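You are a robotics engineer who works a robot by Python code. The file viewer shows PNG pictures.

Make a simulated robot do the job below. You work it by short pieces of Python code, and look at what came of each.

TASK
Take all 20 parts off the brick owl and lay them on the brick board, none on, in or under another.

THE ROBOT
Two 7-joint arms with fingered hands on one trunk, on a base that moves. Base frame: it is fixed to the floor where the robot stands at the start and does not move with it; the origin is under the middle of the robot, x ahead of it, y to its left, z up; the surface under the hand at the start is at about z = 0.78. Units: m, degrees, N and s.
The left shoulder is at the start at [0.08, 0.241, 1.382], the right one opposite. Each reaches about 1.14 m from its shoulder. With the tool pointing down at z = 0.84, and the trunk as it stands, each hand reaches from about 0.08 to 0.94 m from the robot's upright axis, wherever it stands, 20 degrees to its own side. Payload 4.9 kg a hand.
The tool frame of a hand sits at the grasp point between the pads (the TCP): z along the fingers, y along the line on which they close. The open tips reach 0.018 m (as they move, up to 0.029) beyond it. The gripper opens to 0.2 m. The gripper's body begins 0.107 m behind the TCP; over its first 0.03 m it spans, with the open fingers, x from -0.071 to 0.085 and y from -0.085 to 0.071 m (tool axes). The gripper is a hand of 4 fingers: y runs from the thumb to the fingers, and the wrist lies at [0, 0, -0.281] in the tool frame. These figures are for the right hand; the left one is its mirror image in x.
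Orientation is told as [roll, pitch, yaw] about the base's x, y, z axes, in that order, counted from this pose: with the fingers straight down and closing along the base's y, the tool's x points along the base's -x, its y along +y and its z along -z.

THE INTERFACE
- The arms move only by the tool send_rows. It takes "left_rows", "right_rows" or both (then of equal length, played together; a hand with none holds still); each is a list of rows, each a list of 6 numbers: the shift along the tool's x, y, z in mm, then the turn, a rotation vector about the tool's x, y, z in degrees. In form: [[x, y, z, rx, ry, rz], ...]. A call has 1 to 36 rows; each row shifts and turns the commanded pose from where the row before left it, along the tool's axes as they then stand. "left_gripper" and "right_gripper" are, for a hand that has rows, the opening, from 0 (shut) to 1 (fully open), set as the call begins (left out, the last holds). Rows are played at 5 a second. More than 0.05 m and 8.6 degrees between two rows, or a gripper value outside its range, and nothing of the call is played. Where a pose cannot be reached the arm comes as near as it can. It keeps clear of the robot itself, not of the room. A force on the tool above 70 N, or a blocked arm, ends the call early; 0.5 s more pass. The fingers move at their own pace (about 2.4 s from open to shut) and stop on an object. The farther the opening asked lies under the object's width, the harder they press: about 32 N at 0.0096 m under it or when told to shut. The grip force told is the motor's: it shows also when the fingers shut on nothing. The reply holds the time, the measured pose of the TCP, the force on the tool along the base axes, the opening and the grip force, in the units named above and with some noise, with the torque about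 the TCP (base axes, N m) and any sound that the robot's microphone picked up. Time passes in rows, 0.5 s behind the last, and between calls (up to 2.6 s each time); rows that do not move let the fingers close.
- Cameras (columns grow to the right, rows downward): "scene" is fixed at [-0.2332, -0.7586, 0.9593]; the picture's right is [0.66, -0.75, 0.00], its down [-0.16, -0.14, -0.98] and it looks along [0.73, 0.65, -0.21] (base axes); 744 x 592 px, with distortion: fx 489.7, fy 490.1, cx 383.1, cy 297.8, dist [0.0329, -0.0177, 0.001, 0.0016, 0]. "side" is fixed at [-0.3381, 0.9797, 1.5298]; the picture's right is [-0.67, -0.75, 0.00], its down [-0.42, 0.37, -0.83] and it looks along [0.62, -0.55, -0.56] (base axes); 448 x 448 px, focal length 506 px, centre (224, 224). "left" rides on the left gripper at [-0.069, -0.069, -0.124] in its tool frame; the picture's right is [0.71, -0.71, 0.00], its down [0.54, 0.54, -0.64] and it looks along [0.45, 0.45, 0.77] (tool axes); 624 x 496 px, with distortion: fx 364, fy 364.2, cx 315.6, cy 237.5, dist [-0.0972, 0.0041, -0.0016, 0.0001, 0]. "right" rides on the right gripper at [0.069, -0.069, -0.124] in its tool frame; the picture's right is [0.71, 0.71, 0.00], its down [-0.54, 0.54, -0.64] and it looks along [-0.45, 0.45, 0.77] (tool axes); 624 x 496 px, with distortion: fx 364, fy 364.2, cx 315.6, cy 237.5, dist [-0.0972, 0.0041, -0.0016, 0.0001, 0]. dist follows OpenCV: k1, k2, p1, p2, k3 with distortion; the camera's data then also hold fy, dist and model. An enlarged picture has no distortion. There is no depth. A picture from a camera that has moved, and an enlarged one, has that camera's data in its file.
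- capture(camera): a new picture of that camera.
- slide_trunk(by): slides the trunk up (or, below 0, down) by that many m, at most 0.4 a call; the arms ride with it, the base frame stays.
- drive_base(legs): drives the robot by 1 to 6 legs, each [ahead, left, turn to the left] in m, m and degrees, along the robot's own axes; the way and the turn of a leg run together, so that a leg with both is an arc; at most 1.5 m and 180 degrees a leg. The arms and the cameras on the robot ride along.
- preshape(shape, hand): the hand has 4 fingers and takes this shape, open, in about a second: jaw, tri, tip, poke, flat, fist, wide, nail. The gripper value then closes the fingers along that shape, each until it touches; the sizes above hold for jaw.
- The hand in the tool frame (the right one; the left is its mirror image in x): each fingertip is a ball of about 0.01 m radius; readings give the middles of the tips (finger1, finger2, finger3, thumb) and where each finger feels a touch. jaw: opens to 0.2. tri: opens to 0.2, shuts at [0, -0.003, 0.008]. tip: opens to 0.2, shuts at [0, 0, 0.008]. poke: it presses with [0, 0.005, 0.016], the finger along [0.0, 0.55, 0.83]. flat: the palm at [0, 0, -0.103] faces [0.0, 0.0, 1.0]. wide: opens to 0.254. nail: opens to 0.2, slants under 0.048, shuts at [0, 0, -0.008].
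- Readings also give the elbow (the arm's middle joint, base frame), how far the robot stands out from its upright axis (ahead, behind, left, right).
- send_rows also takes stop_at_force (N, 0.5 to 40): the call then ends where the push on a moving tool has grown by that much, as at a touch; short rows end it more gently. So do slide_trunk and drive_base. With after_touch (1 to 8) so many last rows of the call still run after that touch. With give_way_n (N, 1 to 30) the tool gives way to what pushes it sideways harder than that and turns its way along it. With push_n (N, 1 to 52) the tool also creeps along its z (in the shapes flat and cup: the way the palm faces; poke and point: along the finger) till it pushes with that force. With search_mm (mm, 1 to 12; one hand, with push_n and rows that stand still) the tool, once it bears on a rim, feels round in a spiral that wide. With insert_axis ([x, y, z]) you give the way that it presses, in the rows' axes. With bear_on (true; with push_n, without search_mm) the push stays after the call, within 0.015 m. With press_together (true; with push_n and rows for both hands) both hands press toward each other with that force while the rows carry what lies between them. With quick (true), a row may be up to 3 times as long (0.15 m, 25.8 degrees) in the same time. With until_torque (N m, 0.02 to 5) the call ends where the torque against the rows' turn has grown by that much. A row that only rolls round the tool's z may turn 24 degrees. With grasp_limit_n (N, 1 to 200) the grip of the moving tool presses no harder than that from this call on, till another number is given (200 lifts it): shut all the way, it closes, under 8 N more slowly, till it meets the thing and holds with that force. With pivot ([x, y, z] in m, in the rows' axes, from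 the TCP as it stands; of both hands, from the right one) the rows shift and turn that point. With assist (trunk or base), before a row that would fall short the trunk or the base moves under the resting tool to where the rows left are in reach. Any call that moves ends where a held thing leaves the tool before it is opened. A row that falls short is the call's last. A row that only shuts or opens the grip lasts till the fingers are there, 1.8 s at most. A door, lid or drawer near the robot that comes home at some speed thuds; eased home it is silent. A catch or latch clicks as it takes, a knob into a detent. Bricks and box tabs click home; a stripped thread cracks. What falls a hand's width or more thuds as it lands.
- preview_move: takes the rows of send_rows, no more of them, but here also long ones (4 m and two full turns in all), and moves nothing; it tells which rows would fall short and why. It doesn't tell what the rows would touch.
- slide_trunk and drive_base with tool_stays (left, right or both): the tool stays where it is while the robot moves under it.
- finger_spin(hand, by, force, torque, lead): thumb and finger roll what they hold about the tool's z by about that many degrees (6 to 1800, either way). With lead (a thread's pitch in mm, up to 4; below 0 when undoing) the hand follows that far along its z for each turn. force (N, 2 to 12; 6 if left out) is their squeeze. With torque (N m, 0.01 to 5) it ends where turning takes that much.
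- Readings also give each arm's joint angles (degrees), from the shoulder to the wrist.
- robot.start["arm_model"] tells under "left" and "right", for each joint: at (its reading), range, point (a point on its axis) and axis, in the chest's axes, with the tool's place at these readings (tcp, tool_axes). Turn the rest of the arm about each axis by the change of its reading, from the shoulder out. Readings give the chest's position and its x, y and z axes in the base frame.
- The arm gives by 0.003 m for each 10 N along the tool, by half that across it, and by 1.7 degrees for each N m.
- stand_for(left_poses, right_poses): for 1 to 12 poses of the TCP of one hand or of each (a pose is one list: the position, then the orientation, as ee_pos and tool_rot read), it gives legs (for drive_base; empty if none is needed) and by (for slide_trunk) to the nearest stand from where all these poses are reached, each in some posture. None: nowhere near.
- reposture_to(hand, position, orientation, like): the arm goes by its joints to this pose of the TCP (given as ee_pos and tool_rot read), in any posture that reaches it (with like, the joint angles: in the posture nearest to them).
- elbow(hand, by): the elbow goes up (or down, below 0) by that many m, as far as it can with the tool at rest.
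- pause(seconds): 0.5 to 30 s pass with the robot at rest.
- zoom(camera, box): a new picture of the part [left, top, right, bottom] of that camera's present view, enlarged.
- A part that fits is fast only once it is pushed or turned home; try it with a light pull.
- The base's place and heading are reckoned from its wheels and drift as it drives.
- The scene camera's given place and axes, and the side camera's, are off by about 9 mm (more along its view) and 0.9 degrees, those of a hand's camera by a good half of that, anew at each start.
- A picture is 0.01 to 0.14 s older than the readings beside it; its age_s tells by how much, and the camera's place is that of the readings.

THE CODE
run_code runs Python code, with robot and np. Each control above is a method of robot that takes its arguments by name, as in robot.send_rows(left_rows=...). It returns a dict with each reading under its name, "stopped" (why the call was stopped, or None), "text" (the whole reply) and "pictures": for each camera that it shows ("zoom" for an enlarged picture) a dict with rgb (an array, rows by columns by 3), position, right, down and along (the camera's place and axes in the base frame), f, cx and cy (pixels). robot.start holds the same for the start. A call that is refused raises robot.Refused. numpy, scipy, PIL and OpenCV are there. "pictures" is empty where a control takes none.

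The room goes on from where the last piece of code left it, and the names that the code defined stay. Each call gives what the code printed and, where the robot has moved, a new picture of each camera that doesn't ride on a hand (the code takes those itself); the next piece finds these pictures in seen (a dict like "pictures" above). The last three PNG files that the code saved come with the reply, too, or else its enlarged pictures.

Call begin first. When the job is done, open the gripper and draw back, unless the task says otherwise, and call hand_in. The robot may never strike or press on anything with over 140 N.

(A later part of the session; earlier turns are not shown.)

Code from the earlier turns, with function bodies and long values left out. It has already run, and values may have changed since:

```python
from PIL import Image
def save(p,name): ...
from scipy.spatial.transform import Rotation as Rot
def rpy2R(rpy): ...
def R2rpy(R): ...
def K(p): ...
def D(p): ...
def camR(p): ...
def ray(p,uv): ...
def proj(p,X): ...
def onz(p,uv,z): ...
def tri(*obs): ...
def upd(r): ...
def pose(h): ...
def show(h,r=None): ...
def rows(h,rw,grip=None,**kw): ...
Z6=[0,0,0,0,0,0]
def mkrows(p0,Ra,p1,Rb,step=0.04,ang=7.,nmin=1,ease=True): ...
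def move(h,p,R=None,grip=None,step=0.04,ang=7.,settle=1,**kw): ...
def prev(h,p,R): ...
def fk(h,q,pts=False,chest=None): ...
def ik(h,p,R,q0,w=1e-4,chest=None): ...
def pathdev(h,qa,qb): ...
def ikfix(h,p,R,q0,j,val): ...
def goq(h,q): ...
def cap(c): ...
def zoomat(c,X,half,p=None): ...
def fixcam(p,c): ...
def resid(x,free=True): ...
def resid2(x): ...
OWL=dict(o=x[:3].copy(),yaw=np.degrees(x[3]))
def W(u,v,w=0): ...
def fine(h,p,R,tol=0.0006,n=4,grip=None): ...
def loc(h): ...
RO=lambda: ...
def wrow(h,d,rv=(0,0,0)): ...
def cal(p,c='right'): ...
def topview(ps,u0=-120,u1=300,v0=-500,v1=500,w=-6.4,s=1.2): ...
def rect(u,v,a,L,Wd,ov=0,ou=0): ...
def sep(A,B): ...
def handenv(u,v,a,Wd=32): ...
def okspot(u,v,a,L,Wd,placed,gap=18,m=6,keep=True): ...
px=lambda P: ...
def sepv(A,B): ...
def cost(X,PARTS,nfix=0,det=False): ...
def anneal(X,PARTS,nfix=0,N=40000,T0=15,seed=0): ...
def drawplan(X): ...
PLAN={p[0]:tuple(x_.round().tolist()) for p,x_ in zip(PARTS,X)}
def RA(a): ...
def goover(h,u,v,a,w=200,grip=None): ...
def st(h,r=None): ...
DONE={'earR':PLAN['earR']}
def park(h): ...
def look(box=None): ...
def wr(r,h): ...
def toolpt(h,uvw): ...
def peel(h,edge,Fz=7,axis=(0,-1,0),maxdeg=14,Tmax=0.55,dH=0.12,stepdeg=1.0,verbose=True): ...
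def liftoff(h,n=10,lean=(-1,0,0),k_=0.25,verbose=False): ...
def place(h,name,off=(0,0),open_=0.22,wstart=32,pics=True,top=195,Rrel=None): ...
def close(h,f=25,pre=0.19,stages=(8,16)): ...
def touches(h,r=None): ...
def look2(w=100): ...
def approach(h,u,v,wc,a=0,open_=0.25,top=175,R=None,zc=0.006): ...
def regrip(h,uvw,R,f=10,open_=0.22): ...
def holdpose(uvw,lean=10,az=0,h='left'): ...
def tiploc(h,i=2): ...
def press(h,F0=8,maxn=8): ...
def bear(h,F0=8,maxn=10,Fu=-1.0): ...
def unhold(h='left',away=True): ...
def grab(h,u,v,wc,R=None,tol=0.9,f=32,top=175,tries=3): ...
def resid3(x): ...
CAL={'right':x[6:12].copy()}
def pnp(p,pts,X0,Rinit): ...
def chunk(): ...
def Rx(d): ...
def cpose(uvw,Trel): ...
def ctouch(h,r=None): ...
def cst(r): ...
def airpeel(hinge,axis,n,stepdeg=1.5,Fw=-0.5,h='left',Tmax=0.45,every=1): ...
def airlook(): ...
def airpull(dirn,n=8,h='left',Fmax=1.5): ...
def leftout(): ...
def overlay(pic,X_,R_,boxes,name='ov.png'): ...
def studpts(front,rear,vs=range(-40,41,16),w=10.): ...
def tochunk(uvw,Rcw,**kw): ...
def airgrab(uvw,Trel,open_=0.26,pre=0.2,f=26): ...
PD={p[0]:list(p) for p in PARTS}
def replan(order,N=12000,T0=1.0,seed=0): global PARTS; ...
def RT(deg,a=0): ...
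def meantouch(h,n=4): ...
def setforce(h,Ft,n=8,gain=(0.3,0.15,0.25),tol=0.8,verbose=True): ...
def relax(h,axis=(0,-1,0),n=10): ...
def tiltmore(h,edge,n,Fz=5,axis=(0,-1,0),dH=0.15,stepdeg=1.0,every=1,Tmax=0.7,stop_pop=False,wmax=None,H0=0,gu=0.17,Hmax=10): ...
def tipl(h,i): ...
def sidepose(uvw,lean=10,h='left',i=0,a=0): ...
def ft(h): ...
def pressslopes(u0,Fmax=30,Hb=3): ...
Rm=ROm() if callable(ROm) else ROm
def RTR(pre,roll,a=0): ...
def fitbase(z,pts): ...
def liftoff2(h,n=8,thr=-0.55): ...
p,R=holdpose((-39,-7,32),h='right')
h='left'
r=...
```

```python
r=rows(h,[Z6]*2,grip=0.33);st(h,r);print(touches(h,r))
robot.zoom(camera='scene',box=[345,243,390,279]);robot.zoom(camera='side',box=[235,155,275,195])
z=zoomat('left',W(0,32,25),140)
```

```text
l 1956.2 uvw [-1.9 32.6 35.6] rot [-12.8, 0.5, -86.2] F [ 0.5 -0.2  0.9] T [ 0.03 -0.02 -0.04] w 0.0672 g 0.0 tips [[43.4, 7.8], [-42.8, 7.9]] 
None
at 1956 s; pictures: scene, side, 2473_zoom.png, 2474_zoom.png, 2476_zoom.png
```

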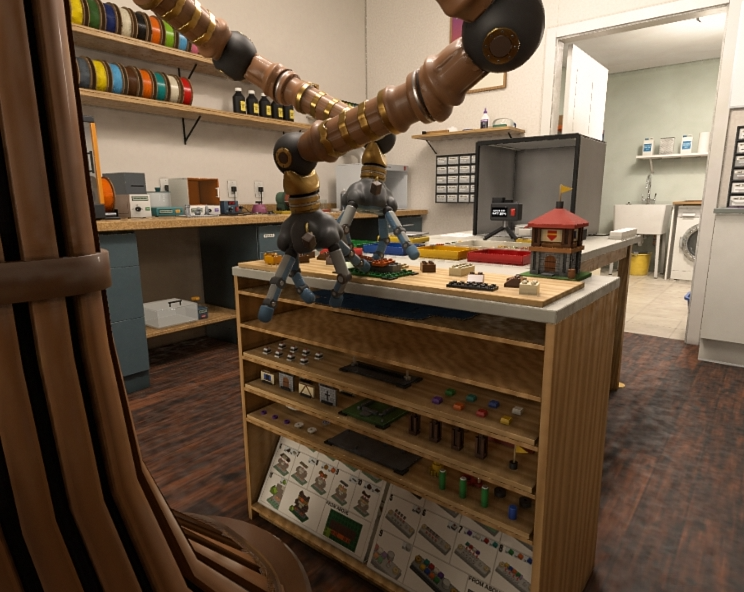

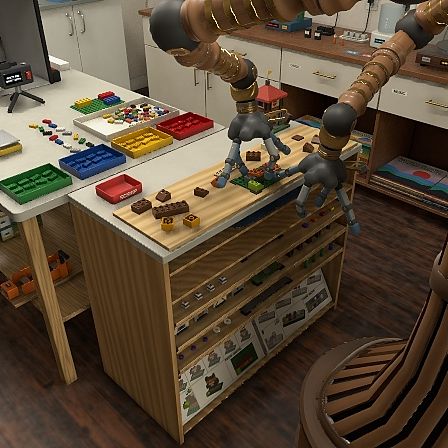

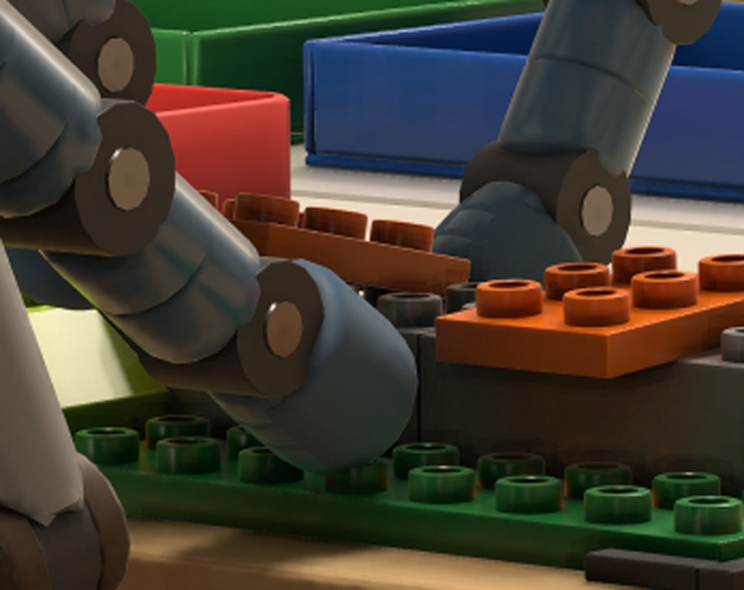

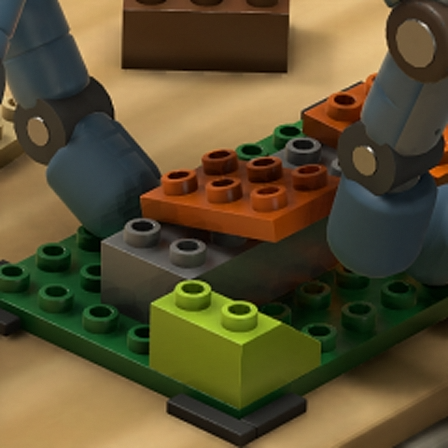

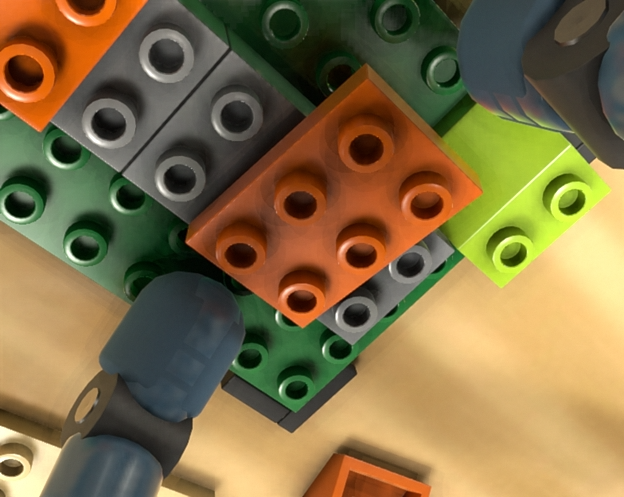

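```python
cz=cal(z)
Xg,Rg_=pnp(cz,[((166,55),(-8,-8,22.8)),((109,122),(8,-8,22.8)),((237,115),(-8,8,22.8)),((180,177),(8,8,22.8)),((411,262),(-8,56,22.8)),((356,313),(8,56,22.8)),((570,198),(-40,72,22.8)),((510,250),(-24,72,22.8)),((296,383),(40,72,3.6)),((85,244),(40,-8,3.6)),((22,201),(40,-24,3.6)),((285,22),(-24,8,3.6))],W(3,0,0),Rm)
Xf,Rf=pnp(cz,[((367,146),(-16,-8,10)),((427,201),(-16,8,10)),((300,200),(0,-8,10)),((361,250),(0,8,10)),((240,252),(16,-8,10)),((301,297),(16,8,10)),((365,78),(-24,-16,6.4)),((483,192),(-24,16,6.4)),((187,243),(24,-16,6.4)),((302,326),(24,16,6.4))],W(-4,32,25),Rm)
print((RO().apply(Xg-OWL['o'])*1000).round(1),Rot.from_matrix(Rm.T@Rg_).as_rotvec(degrees=True).round(1))
print((Rg_.T@(Xf-Xg)*1000).round(1),Rot.from_matrix(Rg_.T@Rf).as_rotvec(degrees=True).round(1))
```

```text
rms 13.15
rms 1.39
[ -4.1   5.6 -13.8] [13.2  0.6  5.2]
[-10.6  32.7  34.5] [-13.4  11.1  -6.8]
at 1956 s; pictures: none, as the robot has not moved
```

```python
Xg,Rg_=pnp(cz,[((166,55),(-8,-8,22.8)),((109,122),(8,-8,22.8)),((237,115),(-8,8,22.8)),((180,177),(8,8,22.8)),((411,262),(-8,56,22.8)),((356,313),(8,56,22.8)),((570,198),(-40,72,22.8)),((510,250),(-24,72,22.8)),((296,383),(40,72,3.6))],W(3,0,0),Rm)
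print((RO().apply(Xg-OWL['o'])*1000).round(1),Rot.from_matrix(Rm.T@Rg_).as_rotvec(degrees=True).round(1))
print((Rg_.T@(Xf-Xg)*1000).round(1),Rot.from_matrix(Rg_.T@Rf).as_rotvec(degrees=True).round(1),Rot.from_matrix(Rm.T@Rf).as_rotvec(degrees=True).round(1))
```

```text
rms 1.01
[-9.9 -5.1  5.8] [-1.7  0.4 -0. ]
[-7.2 33.  22.4] [ 0.8 11.4 -0.1] [-0.9 11.8 -0.3]
at 1956 s; pictures: none, as the robot has not moved
```

```python
r=rows(h,[wrow(h,[0.5,-0.5,0.7]),Z6,Z6],grip=0.28);st(h,r)
for g in (5,10):
    r=rows(h,[Z6]*3,grip=0.0,grasp_limit_n=g);st(h,r)
t=meantouch(h,3);print(t)
if len(t)==2 and 21.8<t[0,2]<26 and 31<t[1,2]<36:
    r=rows(h,[Z6]*2,grip=0.0,grasp_limit_n=18);st(h,r);print(touches(h,r))
    print(tiltmore(h,(20,32,19.5),12,Fz=0.0,axis=(0,1,0),dH=1.0,gu=0.2,Tmax=0.4,stepdeg=1.3,every=2))
st('right')
robot.zoom(camera='scene',box=[345,240,390,276]);robot.zoom(camera='side',box=[235,155,275,195])
```

```text
l 1957.6 uvw [-0.4 33.1 34.4] rot [-12.8, 0.5, -86.2] F [-0.  -0.2 -0.4] T [ 0.    0.   -0.01] w 0.0549 g 0.0 tips [[37.0, 7.4], [-37.7, 7.3]] 
l 1959.3 uvw [-0.2 32.1 34.5] rot [-12.9, 0.5, -86.2] F [-1.2 -0.1  0.3] T [0.02 0.08 0.  ] w 0.0433 g 4.8 tips [[30.9, 7.6], [-31.9, 9.2]] 
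l 1960.1 uvw [-0.  32.2 34.4] rot [-12.9, 0.5, -86.2] F [-2.3 -0.2  0.1] T [-0.03  0.03 -0.01] w 0.0433 g 9.9 tips [[30.9, 7.6], [-31.0, 8.2]] 
[[ 21.5  32.   19.8]
 [-25.2  32.2  32.1]]
r 1961.2 uvw [-177.7   -7.3  -27.8] rot [0.1, -11.4, 3.9] F [1.6 0.1 6. ] T [ 0.02 -0.86  0.02] w 0.0486 g 0.1 tips [[33.9, 7.8], [-34.6, 8.0]]
at 1961 s; pictures: scene, side, 2484_zoom.png, 2485_zoom.png
```

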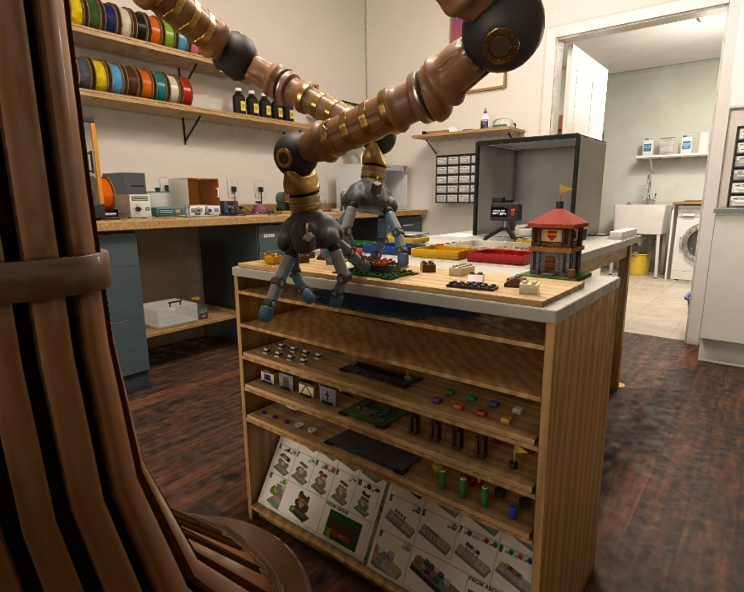

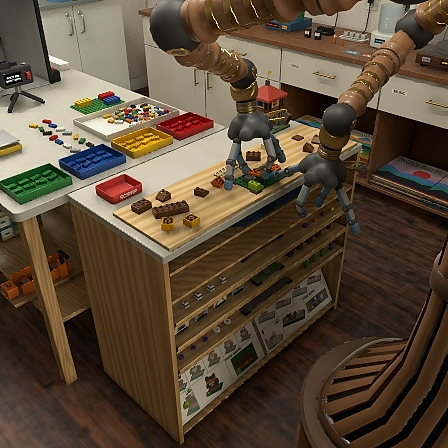

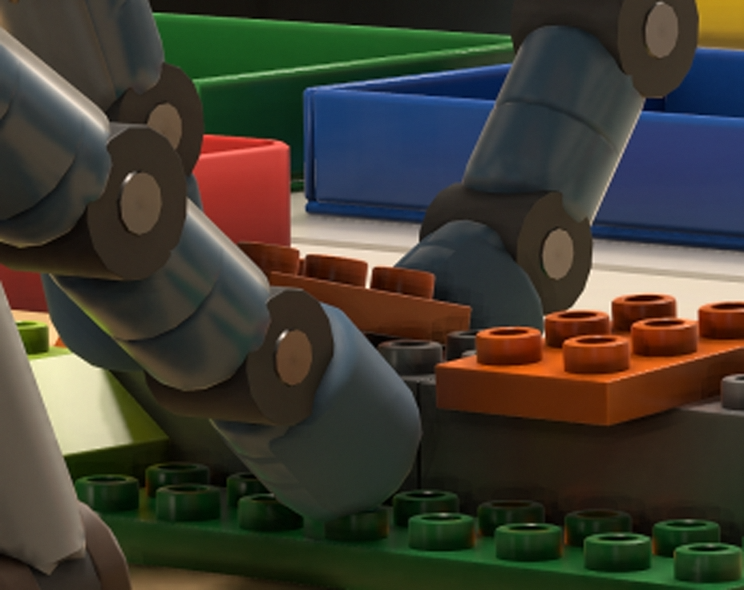

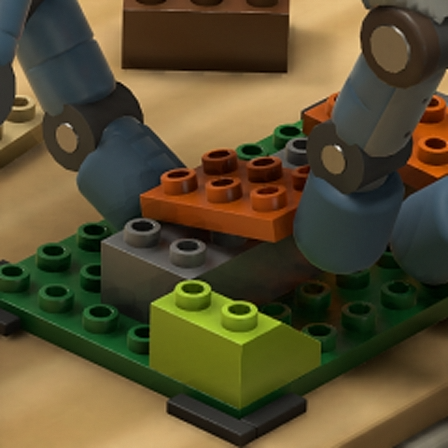

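```python
r=rows(h,[Z6],grip=0.29)
r=rows(h,[wrow(h,[-1.2,0,2.6],[0,-3,0]),Z6,Z6,Z6],pivot=[0,0,0.008]);st(h,r)
for g in (5,10):
    r=rows(h,[Z6]*3,grip=0.0,grasp_limit_n=g);st(h,r)
t=meantouch(h,3);print(t)
robot.zoom(camera='scene',box=[345,240,390,276]);robot.zoom(camera='side',box=[235,155,275,195])
```

```text
l 1963.7 uvw [-2.2 32.  35.7] rot [-10.1, 0.4, -85.8] F [-0.1  0.5  0.3] T [ 0.03 -0.    0.  ] w 0.0566 g 0.0 tips [[38.1, 8.4], [-38.9, 7.9]] 
l 1965.4 uvw [-2.4 32.4 35.9] rot [-10.1, 0.4, -85.8] F [-0.4 -0.4  0.1] T [-0.   -0.01  0.01] w 0.0433 g 5.1 tips [[31.9, 8.5], [-31.4, 7.8]] 
l 1966.7 uvw [-2.3 32.4 35.9] rot [-10.2, 0.4, -85.8] F [-0.5 -0.8  0. ] T [ 0.    0.06 -0.02] w 0.0433 g 10.0 tips [[31.9, 8.5], [-29.1, 8.1]] 
[[ 21.1  32.9  23.8]
 [-26.2  32.6  32. ]]
at 1969 s; pictures: scene, side, 2494_zoom.png, 2495_zoom.png
```

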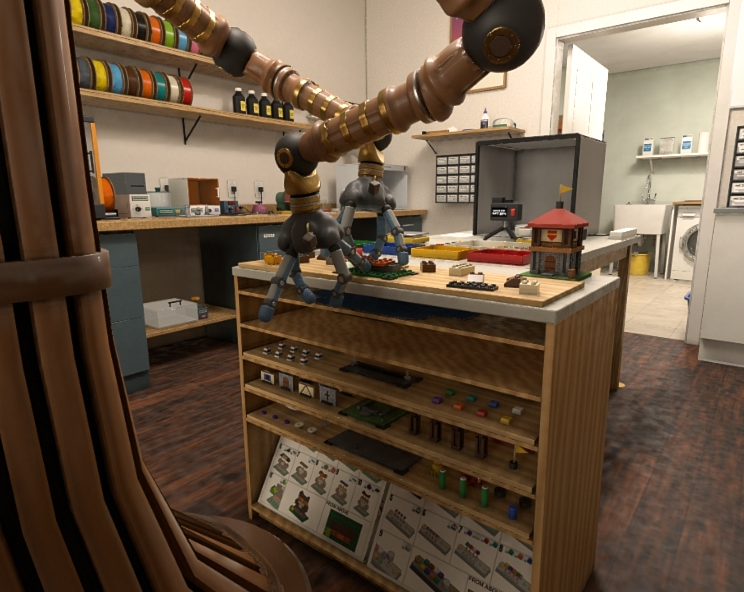

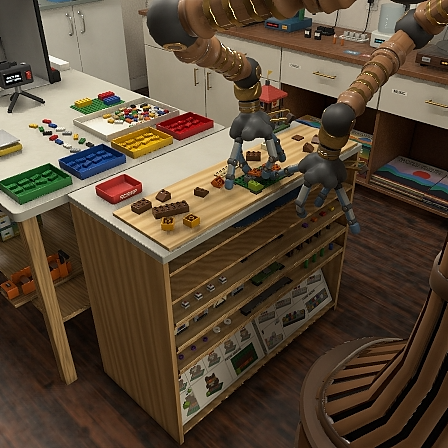

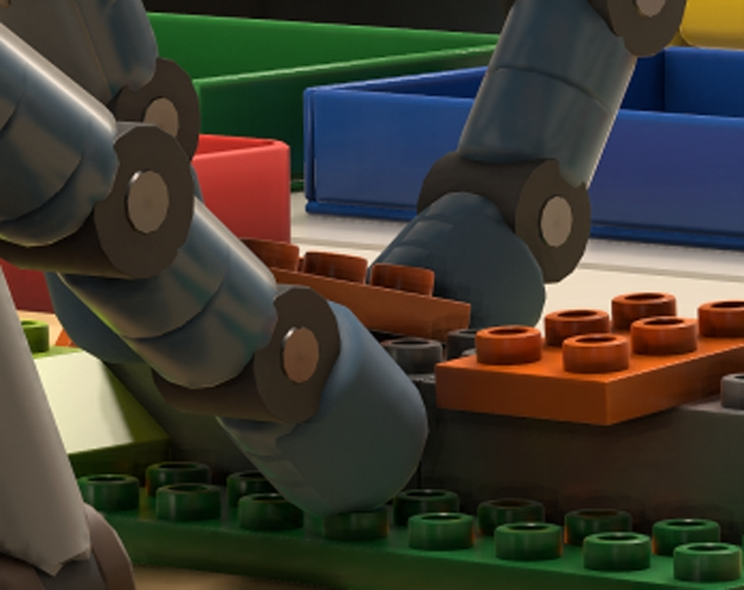

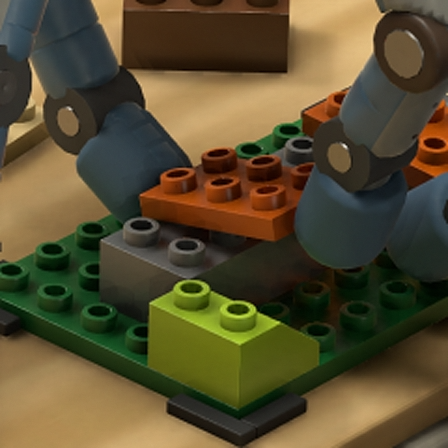

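```python
r=rows(h,[Z6]*2,grip=0.0,grasp_limit_n=18);st(h,r);print(touches(h,r))
print(tiltmore(h,(20.3,32,19.8),12,Fz=-0.7,axis=(0,1,0),dH=1.0,gu=0.2,Tmax=0.4,stepdeg=1.3,every=1))
st('right')
robot.zoom(camera='scene',box=[345,236,395,276]);robot.zoom(camera='side',box=[230,150,280,200])
```

```text
l 1970.2 uvw [-2.3 32.4 35.8] rot [-10.1, 0.4, -85.8] F [-0.2 -0.6 -0.2] T [-0.01  0.07 -0.01] w 0.0418 g 18.4 tips [[30.7, 7.7], [-29.1, 8.1]] 
[[20.8, 32.9, 23.7], [-26.2, 32.5, 31.5]]
l 1971.4 uvw [-1.5 30.7 37.8] rot [-11.4, 0.2, -85.9] F [-0.4  0.3 -0.8] T [0.01 0.01 0.  ] w 0.0419 g 17.9 tips [[30.7, 7.7], [-29.1, 8.1]] 
      [[20.7, 30.5, 25.1], [-26.0, 30.5, 35.5]]
l 1972.5 uvw [-1.1 31.9 40. ] rot [-12.8, 0.3, -86.0] F [-2.3  0.2 -1.3] T [-0.02  0.05 -0.05] w 0.0417 g 18.1 tips [[30.7, 7.7], [-29.1, 8.1]] 
      [[20.4, 32.0, 26.8], [-25.0, 32.2, 36.9]]
l 1973.3 uvw [-0.5 32.4 40.3] rot [-13.9, 0.1, -86.0] F [0.7 0.2 0.3] T [ 0.02 -0.05 -0.01] w 0.0431 g 18.2 tips [[31.1, 7.9], [-28.5, 7.3]] 
      [[21.9, 32.4, 26.4], [-25.0, 31.8, 38.0]]
l 1974.0 uvw [-0.2 32.3 39.8] rot [-15.3, 0.3, -86.0] F [ 0.3  0.  -0.2] T [-0.   -0.01 -0.02] w 0.0431 g 17.8 tips [[31.1, 7.9], [-30.3, 7.8]] 
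      [[21.6, 30.9, 24.9], [-24.7, 31.7, 38.1]]
l 1974.7 uvw [ 0.2 30.7 41. ] rot [-16.3, 0.0, -85.9] F [-0.5  0.2 -0. ] T [-0.02  0.03  0.03] w 0.0431 g 18.1 tips [[31.1, 7.9], [-30.3, 7.8]] 
      [[22.3, 29.5, 26.8], [-24.3, 30.8, 40.1]]
l 1975.8 uvw [ 0.7 30.7 41.4] rot [-17.7, 0.2, -85.8] F [ 0.3  0.2 -0.1] T [-0.03  0.   -0.02] w 0.0432 g 18.3 tips [[30.7, 8.1], [-30.3, 7.8]] 
      [[22.7, 31.2, 27.2], [-24.3, 30.7, 41.5]]
l 1976.9 uvw [ 0.2 31.9 42.6] rot [-18.9, 0.3, -86.0] F [ 0.4 -0.   0.1] T [-0.01 -0.01 -0.02] w 0.0432 g 18.2 tips [[30.7, 8.1], [-30.3, 7.8]] 
      [[22.2, 32.4, 27.5], [-23.6, 32.6, 42.5]]
l 1978.0 uvw [ 2.7 31.8 41.7] rot [-20.2, 0.1, -85.9] F [ 0.  -0.3 -0.1] T [-0.01  0.    0.02] w 0.0432 g 17.9 tips [[30.7, 8.1], [-30.3, 7.8]] 
      [[24.2, 32.0, 26.5], [-21.0, 32.1, 43.0]]
l 1979.1 uvw [ 0.9 31.9 42.3] rot [-21.6, 0.3, -86.0] F [0.1 0.  0.3] T [ 0.01 -0.04 -0.01] w 0.0432 g 17.8 tips [[30.7, 8.1], [-30.3, 7.8]] 
      [[21.7, 32.3, 26.6], [-23.4, 32.2, 43.8]]
l 1979.8 uvw [ 2.  30.5 44.6] rot [-22.9, 0.1, -86.0] F [-0.2  0.5  0.2] T [ 0.01  0.02 -0.03] w 0.0432 g 18.4 tips [[31.0, 7.6], [-30.3, 7.8]] 
      [[22.6, 29.1, 28.4], [-22.1, 30.3, 46.1]]
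l 1980.5 uvw [ 3.4 32.  45. ] rot [-24.2, 0.4, -86.0] F [ 0.5 -0.3  0.2] T [ 0.02 -0.01 -0.01] w 0.0432 g 18.1 tips [[31.0, 7.6], [-30.3, 7.8]] 
      [[23.1, 31.8, 28.4], [-21.3, 31.5, 46.7]]
l 1981.2 uvw [ 3.2 32.3 44.6] rot [-25.3, 0.1, -86.0] F [ 0.1 -0.3  0.1] T [ 0.    0.   -0.02] w 0.0432 g 18.0 tips [[31.0, 7.6], [-30.3, 7.8]] 
      [[22.5, 31.2, 27.6], [-20.3, 33.1, 46.9]]
end
r 1981.2 uvw [-178.7   -6.6  -28.6] rot [-0.2, -11.4, 3.9] F [0.8 0.6 5.4] T [ 0.04 -0.79 -0.01] w 0.0486 g 0.0 tips [[33.9, 7.8], [-34.6, 8.0]]
at 1981 s; pictures: scene, side, 2511_zoom.png, 2512_zoom.png
```

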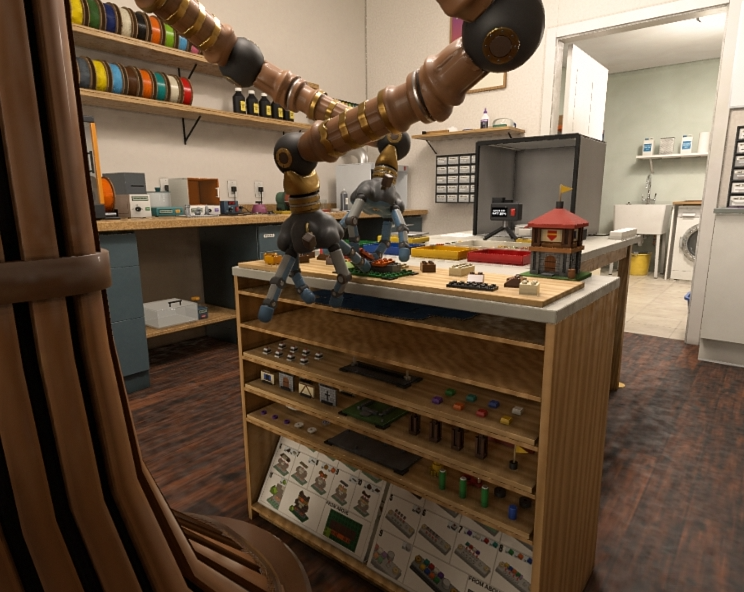

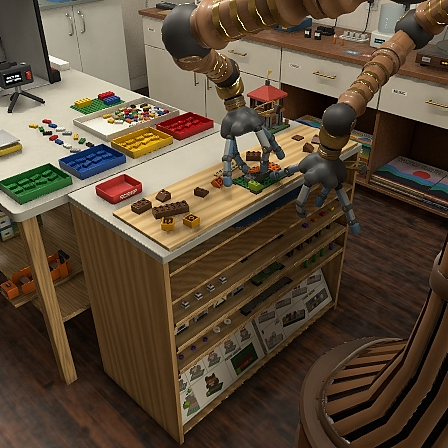

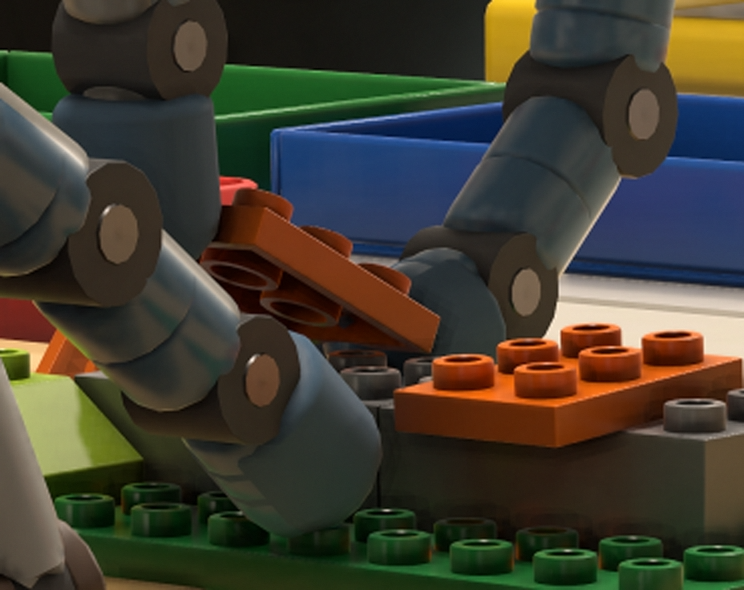

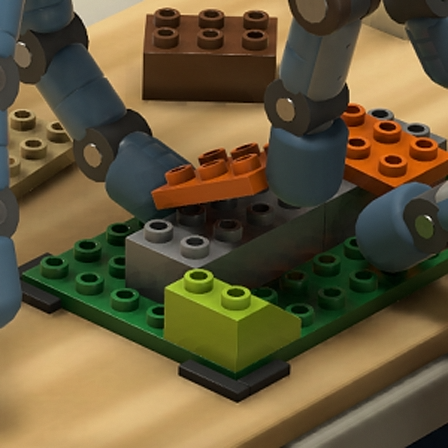

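```python
r=rows(h,[wrow(h,[2,0,5])]*2+[wrow(h,[3,3,12])]*3);st(h,r);print(touches(h,r))
place(h,'footL',wstart=30,open_=0.31)
st('right')
```

```text
l 1982.8 uvw [16.6 40.  90.3] rot [-25.6, 0.6, -85.9] F [1.  0.8 0.5] T [ 0.01  0.01 -0.03] w 0.0432 g 17.8 tips [[30.1, 8.7], [-30.3, 7.8]] 
[[36.0, 40.1, 73.4], [-7.6, 39.3, 93.0]]
l 1995.2 uvw [-11.1 238.1  14.6] rot [0.2, -0.1, -4.9] F [ 0.4 -0.5  1.2] T [0.02 0.05 0.02] w 0.043 g 17.7 tips [[31.5, 7.5], [-30.3, 7.8]] ['stopped in row 9 (left hand): the force on the tool changed by as much as was asked; the commanded pose now li']
l 1998.6 uvw [-11.8 238.1  79.1] rot [0.2, -0.1, -4.9] F [0.5 0.6 0.2] T [-0.01  0.05 -0.03] w 0.0617 g 0.0 tips [[41.2, 7.5], [-41.8, 7.8]] 
r 2000.1 uvw [-178.1   -6.2  -28.1] rot [-0.2, -11.4, 3.9] F [0.2 0.1 1.4] T [-0.02 -0.23  0.02] w 0.0486 g 0.1 tips [[33.9, 7.8], [-34.6, 8.0]]
at 2000 s; pictures: scene, side, 2524_zoom.png
```

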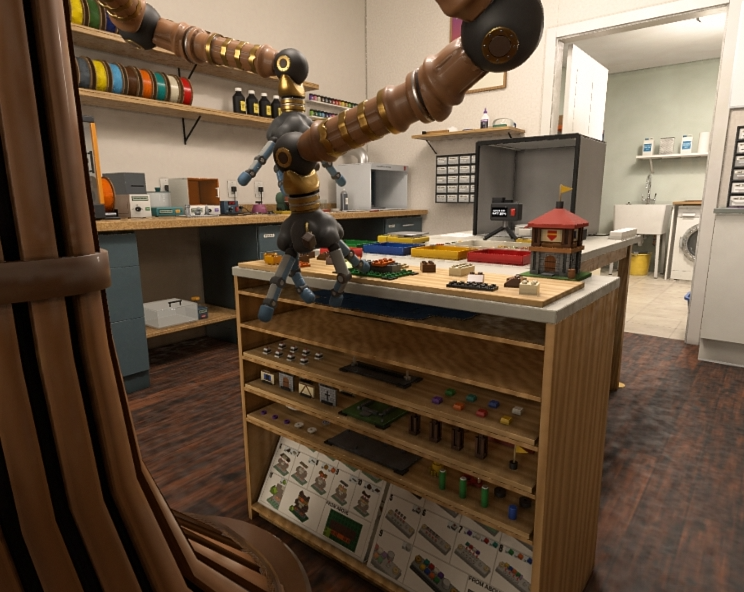

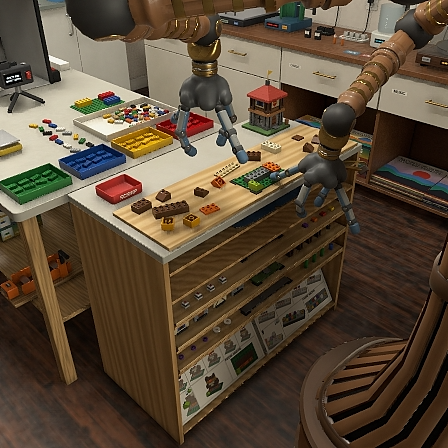

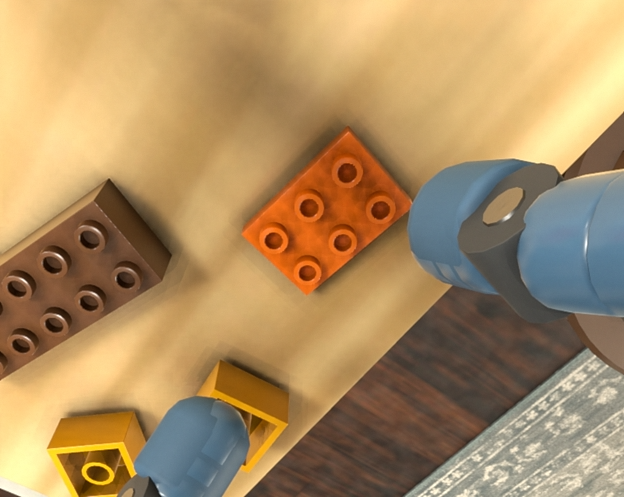

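```python
replan(['greyL','footR','greyR','lime'],N=6000)
```

```text
before [ 0.  19.9  0.  89.6  0. ]
after [20.8  0.   0.   0.   0. ]
{'greyL': (120.0, 144.0, 90.0), 'footR': (104.0, -367.0, -0.0), 'greyR': (-6.0, -144.0, 49.0), 'lime': (4.0, 152.0, -56.0)}
at 2000 s; pictures: plan.png
```

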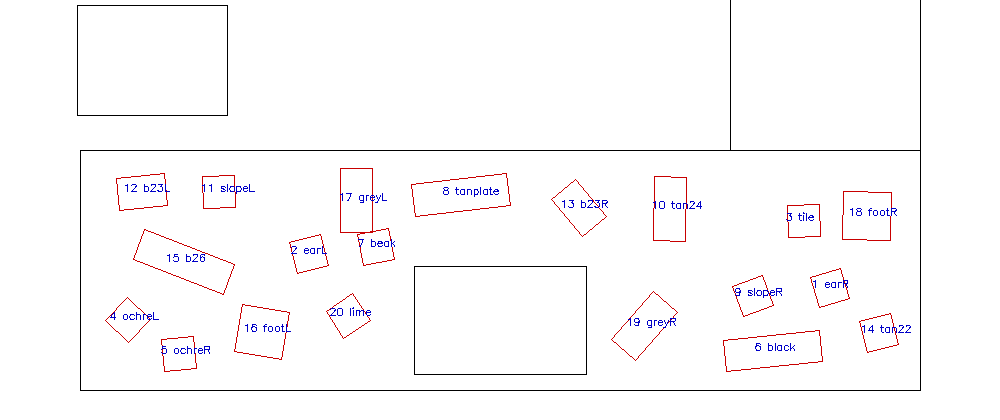

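```python
names=list(DONE)+['greyL','footR','greyR','lime']
PLAN['greyL']=(128,192,90);PLAN['lime']=(-8,148,-56)
X=np.array([PLAN[n] for n in names],float);PARTS=[tuple(PD[n]) for n in names]
print(np.round(cost(X,PARTS,len(DONE),det=True),1))
move('left',W(60,170,230),RA(-45),settle=3)
pl_=cap('left')
```

```text
[ 9.6 26.8  8.   0.   0. ]
at 2005 s; pictures: scene, side
```

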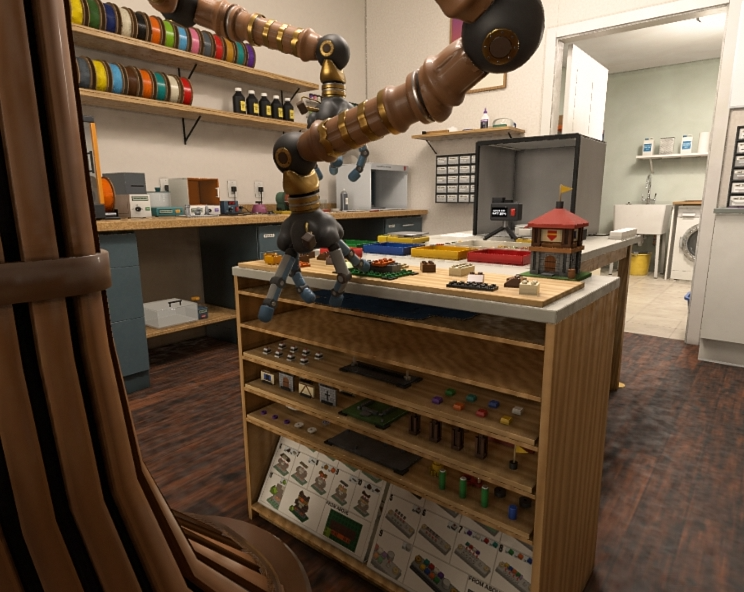

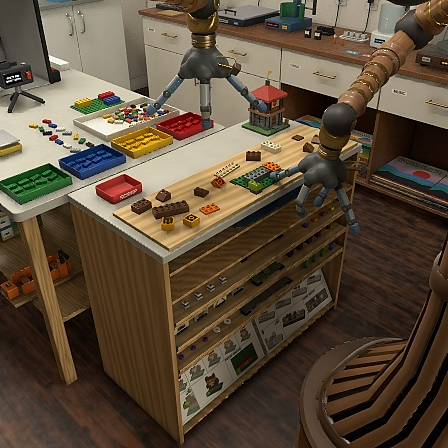

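```python
print(CAL)
im=topview([cal(pl_)],u0=-100,u1=320,v0=-100,v1=450,s=1.7);Image.fromarray(im).save('top.png')
```

```text
{'right': array([ 0.0065, -0.0016,  0.0032, -0.0056,  0.001 ,  0.006 ])}
at 2005 s; pictures: top.png
```

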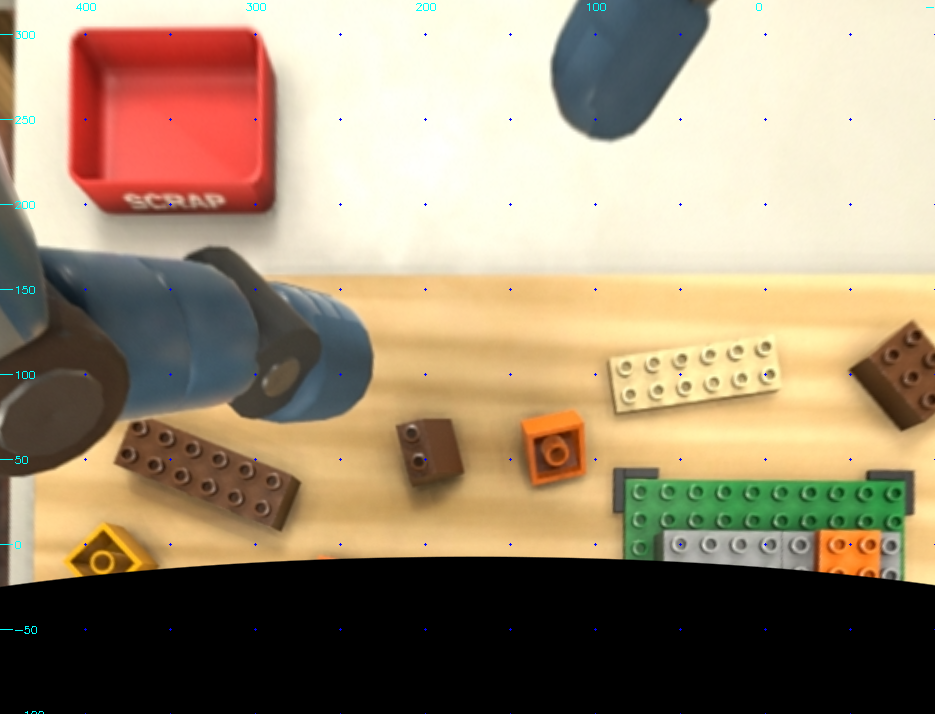

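```python
PLAN['greyL']=(126,186,90)
h='left'
move(h,W(10,60,200),RA(0),settle=0)
ok=approach(h,3.5,28,16.0,R=RT(-1),zc=0.008,open_=0.25,top=150)
close(h,10,stages=(5,));t=meantouch(h,3);print(t,ft(h))
print(tipl('right',2));bear('right',6.5,maxn=8,Fu=-0.5)
robot.zoom(camera='scene',box=[335,235,405,291]);robot.zoom(camera='side',box=[228,148,288,208])
```

```text
l 2020.0 uvw [ 3.7 27.4 24.5] rot [-1.2, 0.1, -86.4] F [ 0.  -0.4  5.6] T [0.01 0.1  0.02] w 0.0498 g 0.0 tips [[34.4, 8.0], [-35.2, 7.6]] 
l 2021.8 uvw [ 4.4 27.5 23.2] rot [-0.9, 0.1, -86.5] F [1.4 0.1 1.1] T [-0.02 -0.01 -0.01] w 0.0346 g 5.2 tips [[20.8, 6.0], [-22.4, 5.6]] 
   touch uvw [[19.4, 26.1, 17.1], [-17.2, 24.7, 11.6]]
l 2022.9 uvw [ 4.5 27.6 23.4] rot [-0.9, 0.1, -86.5] F [0.8 0.1 0.6] T [-0.01  0.02  0.02] w 0.0312 g 9.8 tips [[20.1, 5.4], [-22.6, 5.8]] 
   touch uvw [[19.1, 27.4, 16.8], [-11.6, 26.9, 16.2]]
[[ 19.4  27.8  16.7]
 [-13.   26.7  15.5]] [[-115.7, -0.3, 6.0], [-0.4, 20.1, 5.4], [116.4, 0.4, 6.1], [0.2, -22.6, 5.8]]
[-36.4  -7.1  15.7]
r 2030.1 uvw [-174.6   -6.2  -34.7] rot [0.0, -12.6, 4.0] F [ 1.6 -0.   6. ] T [ 0.01 -0.8   0.  ] w 0.0486 g 0.0 tips [[33.9, 7.8], [-34.6, 8.0]] 
   tip [-33.7  -5.8  11.6] [[-33.5, -5.9, 5.1]]
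at 2030 s; pictures: scene, side, 2551_zoom.png, 2552_zoom.png
```

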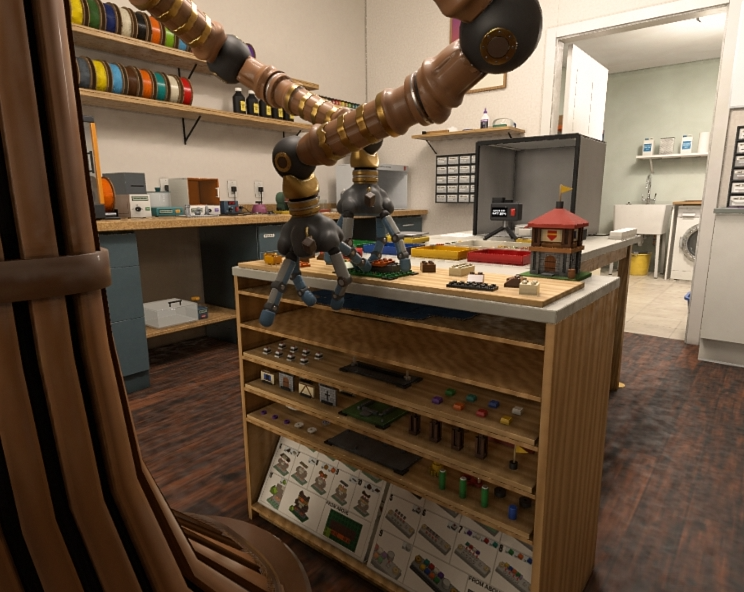

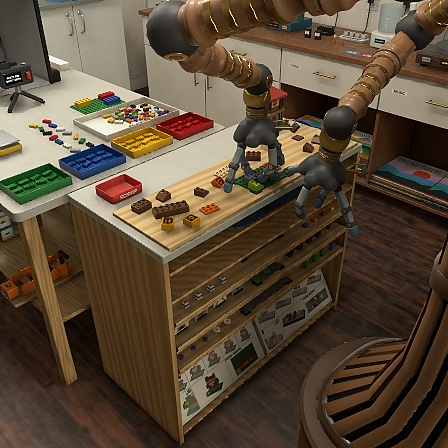

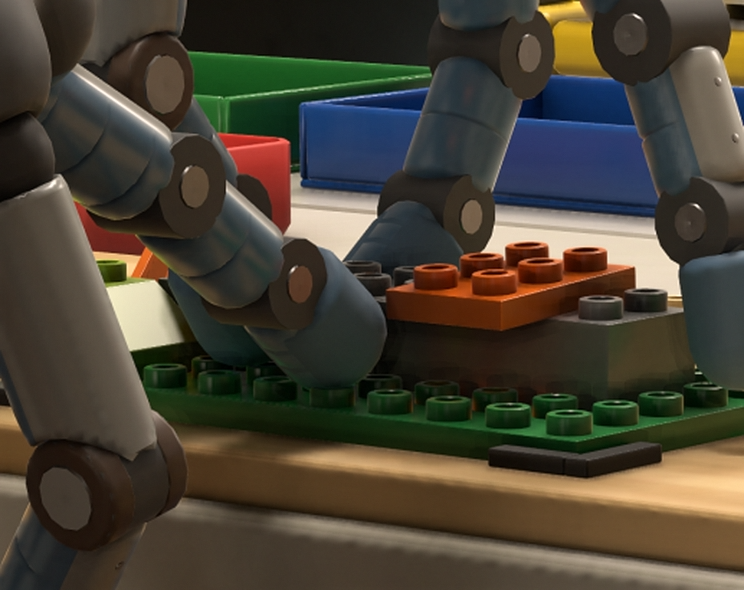

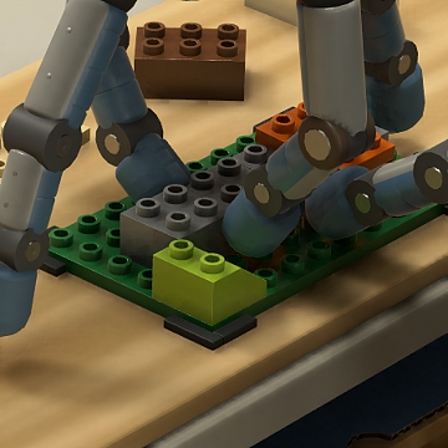

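```python
for g in (18,25,32):
    r=rows(h,[Z6]*2,grip=0.0,grasp_limit_n=g);F,T=st(h,r);print('   ',touches(h,r))
setforce(h,np.array([-3,0,3]),n=3,gain=(0.2,0.15,0.3),verbose=False);st(h)
print(tiltmore(h,(19.8,30,0),8,Fz=3,axis=(0,1,0),dH=1e3,H0=-5,gu=0.2,Tmax=0.6,stepdeg=1.0,every=1))
st('right')
robot.zoom(camera='scene',box=[335,235,405,291]);robot.zoom(camera='side',box=[228,155,278,205])
```

```text
l 2030.9 uvw [ 4.3 27.6 23.2] rot [-1.0, 0.1, -86.4] F [-0.   0.2  1. ] T [-0.01  0.02  0.05] w 0.0302 g 17.9 tips [[20.1, 5.4], [-20.8, 6.2]] 
    [[19.9, 27.7, 16.6], [-12.9, 27.6, 17.4]]
l 2031.9 uvw [ 3.5 28.7 25.7] rot [-0.9, 0.2, -86.4] F [-0.5  0.8  4.3] T [0.03 0.08 0.01] w 0.0303 g 24.9 tips [[19.2, 4.7], [-19.9, 4.3]] 
    None
l 2033.0 uvw [ 4.6 28.  33.9] rot [-0.7, -0.2, -86.3] F [ 5.   1.1 21. ] T [-0.19 -0.15 -0.01] w 0.0106 g 5.7 tips [[21.1, 7.0], [-10.2, 3.6]] 
    None
l 2037.3 uvw [11.3 30.1 30.4] rot [-0.1, -0.1, -86.2] F [ 4.6 -0.1  9. ] T [-0.03 -0.29 -0.03] w 0.0104 g 32.0 tips [[14.1, 5.4], [3.9, 0.9]] 
l 2039.0 uvw [11.8 30.1 30.6] rot [-1.3, -0.3, -86.2] F [2.4 1.1 6.8] T [ 0.04 -0.21 -0.02] w 0.0103 g 31.5 tips [[14.1, 5.4], [3.3, 1.1]] 
      [[23.9, 30.2, 18.0], [14.6, 29.4, 21.9]]
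l 2040.0 uvw [12.2 28.7 31.4] rot [-2.3, -0.2, -86.1] F [ 2.  -0.4  4.3] T [-0.03 -0.24  0.01] w 0.0101 g 32.0 tips [[14.1, 5.4], [3.3, 1.1]] 
      [[24.4, 28.5, 18.0], [13.4, 28.6, 22.6]]
l 2040.7 uvw [13.3 29.1 32.1] rot [-3.4, -0.1, -86.1] F [-0.9  0.4  5.7] T [-0.04 -0.19  0.04] w 0.0099 g 32.0 tips [[14.1, 5.2], [3.3, 1.1]] 
      [[24.8, 29.2, 18.3], [14.8, 28.1, 22.8]]
l 2041.8 uvw [14.4 29.  31.8] rot [-4.5, -0.2, -86.1] F [-3.6  1.2  3.9] T [-0.02 -0.12  0.01] w 0.0097 g 31.7 tips [[14.1, 5.2], [1.8, 1.5]] 
      [[24.5, 27.9, 17.6], [14.5, 29.1, 22.3]]
l 2042.9 uvw [16.  28.4 31.3] rot [-5.7, -0.4, -86.1] F [-4.6  1.4  3.6] T [ 0.02 -0.07  0.08] w 0.0097 g 32.3 tips [[14.1, 5.2], [2.4, 1.4]] 
      [[25.8, 26.9, 17.5], [15.7, 28.2, 21.1]]
l 2044.0 uvw [15.5 29.8 33. ] rot [-6.8, -0.3, -86.1] F [-4.5  1.4  2.6] T [-0.02 -0.06  0.  ] w 0.0097 g 32.1 tips [[12.8, 5.3], [2.4, 1.4]] 
      [[25.1, 28.9, 19.3], [15.3, 30.5, 22.9]]
l 2045.1 uvw [15.4 28.7 31.6] rot [-7.9, -0.2, -86.2] F [-5.   0.4  3.3] T [-0.   -0.06 -0.01] w 0.0096 g 31.9 tips [[12.8, 5.3], [0.2, 2.4]] 
      [[23.0, 27.9, 17.4], [14.1, 28.2, 21.2]]
l 2046.2 uvw [15.7 28.7 31.6] rot [-8.5, -0.2, -86.1] F [-3.8 -0.5  5.9] T [-0.04 -0.12 -0.02] w 0.0097 g 31.8 tips [[12.8, 5.3], [0.2, 2.4]] 
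      [[23.0, 28.8, 17.1], [14.3, 28.8, 21.3]]
end
r 2046.2 uvw [-179.4   -6.4  -35.7] rot [-0.2, -12.3, 4.6] F [-3.2  2.4  4.9] T [-0.08 -0.67  0.34] w 0.0486 g 0.0 tips [[33.9, 7.8], [-34.6, 8.0]]
at 2046 s; pictures: scene, side, 2570_zoom.png, 2571_zoom.png
```

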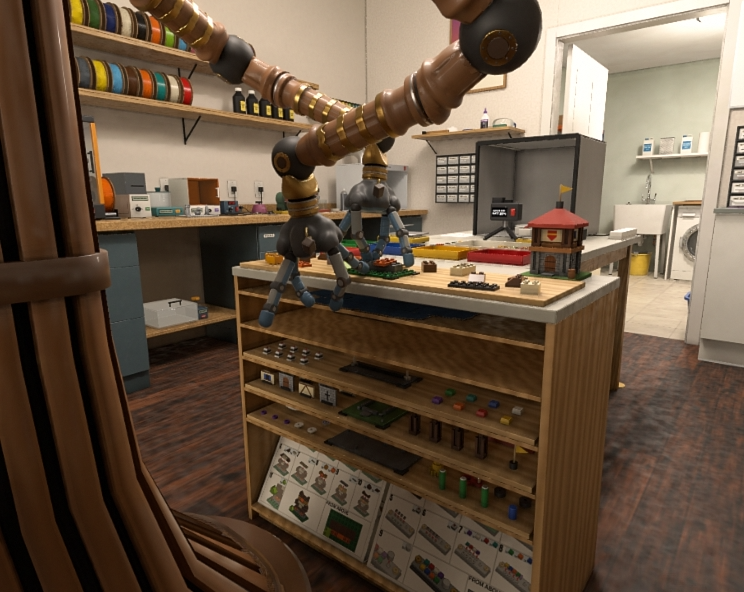

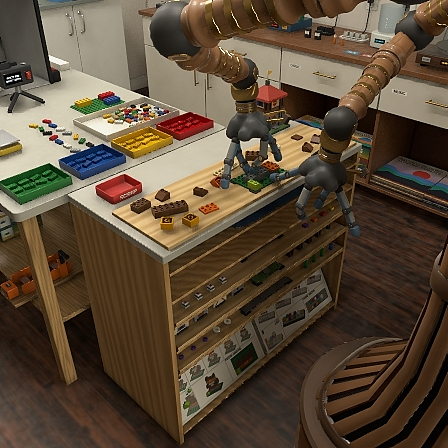

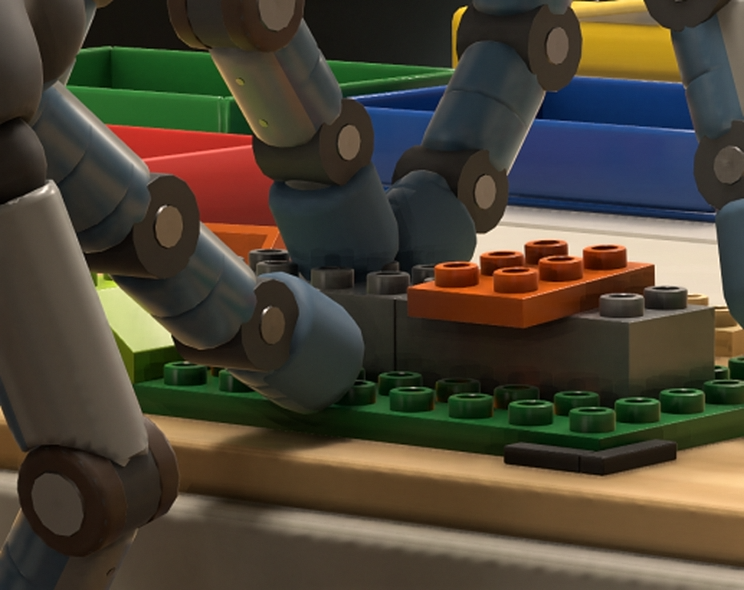

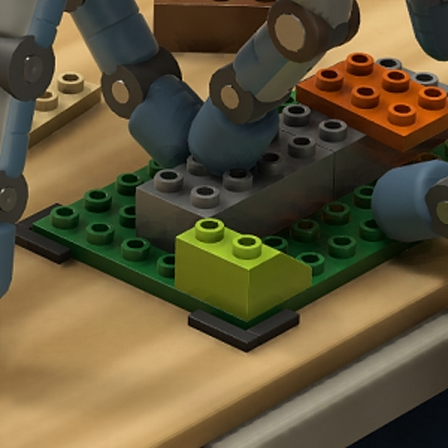

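```python
setforce(h,np.array([0,0,1.5]),n=3,gain=(0.2,0.15,0.3),verbose=False)
r=rows(h,[wrow(h,[0,0,1.5]),Z6],grip=0.12);r=rows(h,[wrow(h,[0,0,6])]*3+[wrow(h,[0,0,20])]*3+[Z6],grip=0.12);st(h,r)
r=rows('right',[wrow('right',[-1.5,0,2.5])]*3+[wrow('right',[-3,0,8])]*4+[Z6]);st('right',r);print(tipl('right',2))
move(h,W(10,60,200),RA(0),grip=0.27,settle=0)
move(h,W(15,0,170),RA(-45),settle=3)
z=zoomat('left',W(0,0,10),170)
robot.zoom(camera='scene',box=[335,225,425,297]);robot.zoom(camera='side',box=[225,140,295,210])
```

```text
l 2053.2 uvw [ 19.   28.8 112.8] rot [-8.7, -0.1, -86.2] F [ 0.9 -0.9 -0.5] T [0.04 0.02 0.01] w 0.0241 g 0.0 tips [[21.4, 7.8], [-22.5, 7.5]] 
r 2055.0 uvw [-195.1   -5.7    3.7] rot [-0.1, -11.1, 4.0] F [ 0.3 -0.3 -0.7] T [0.02 0.01 0.03] w 0.0486 g 0.1 tips [[33.9, 7.8], [-34.6, 8.0]] 
[-54.7  -5.3  43.1]
at 2059 s; pictures: scene, side, 2583_zoom.png, 2584_zoom.png, 2585_zoom.png
```

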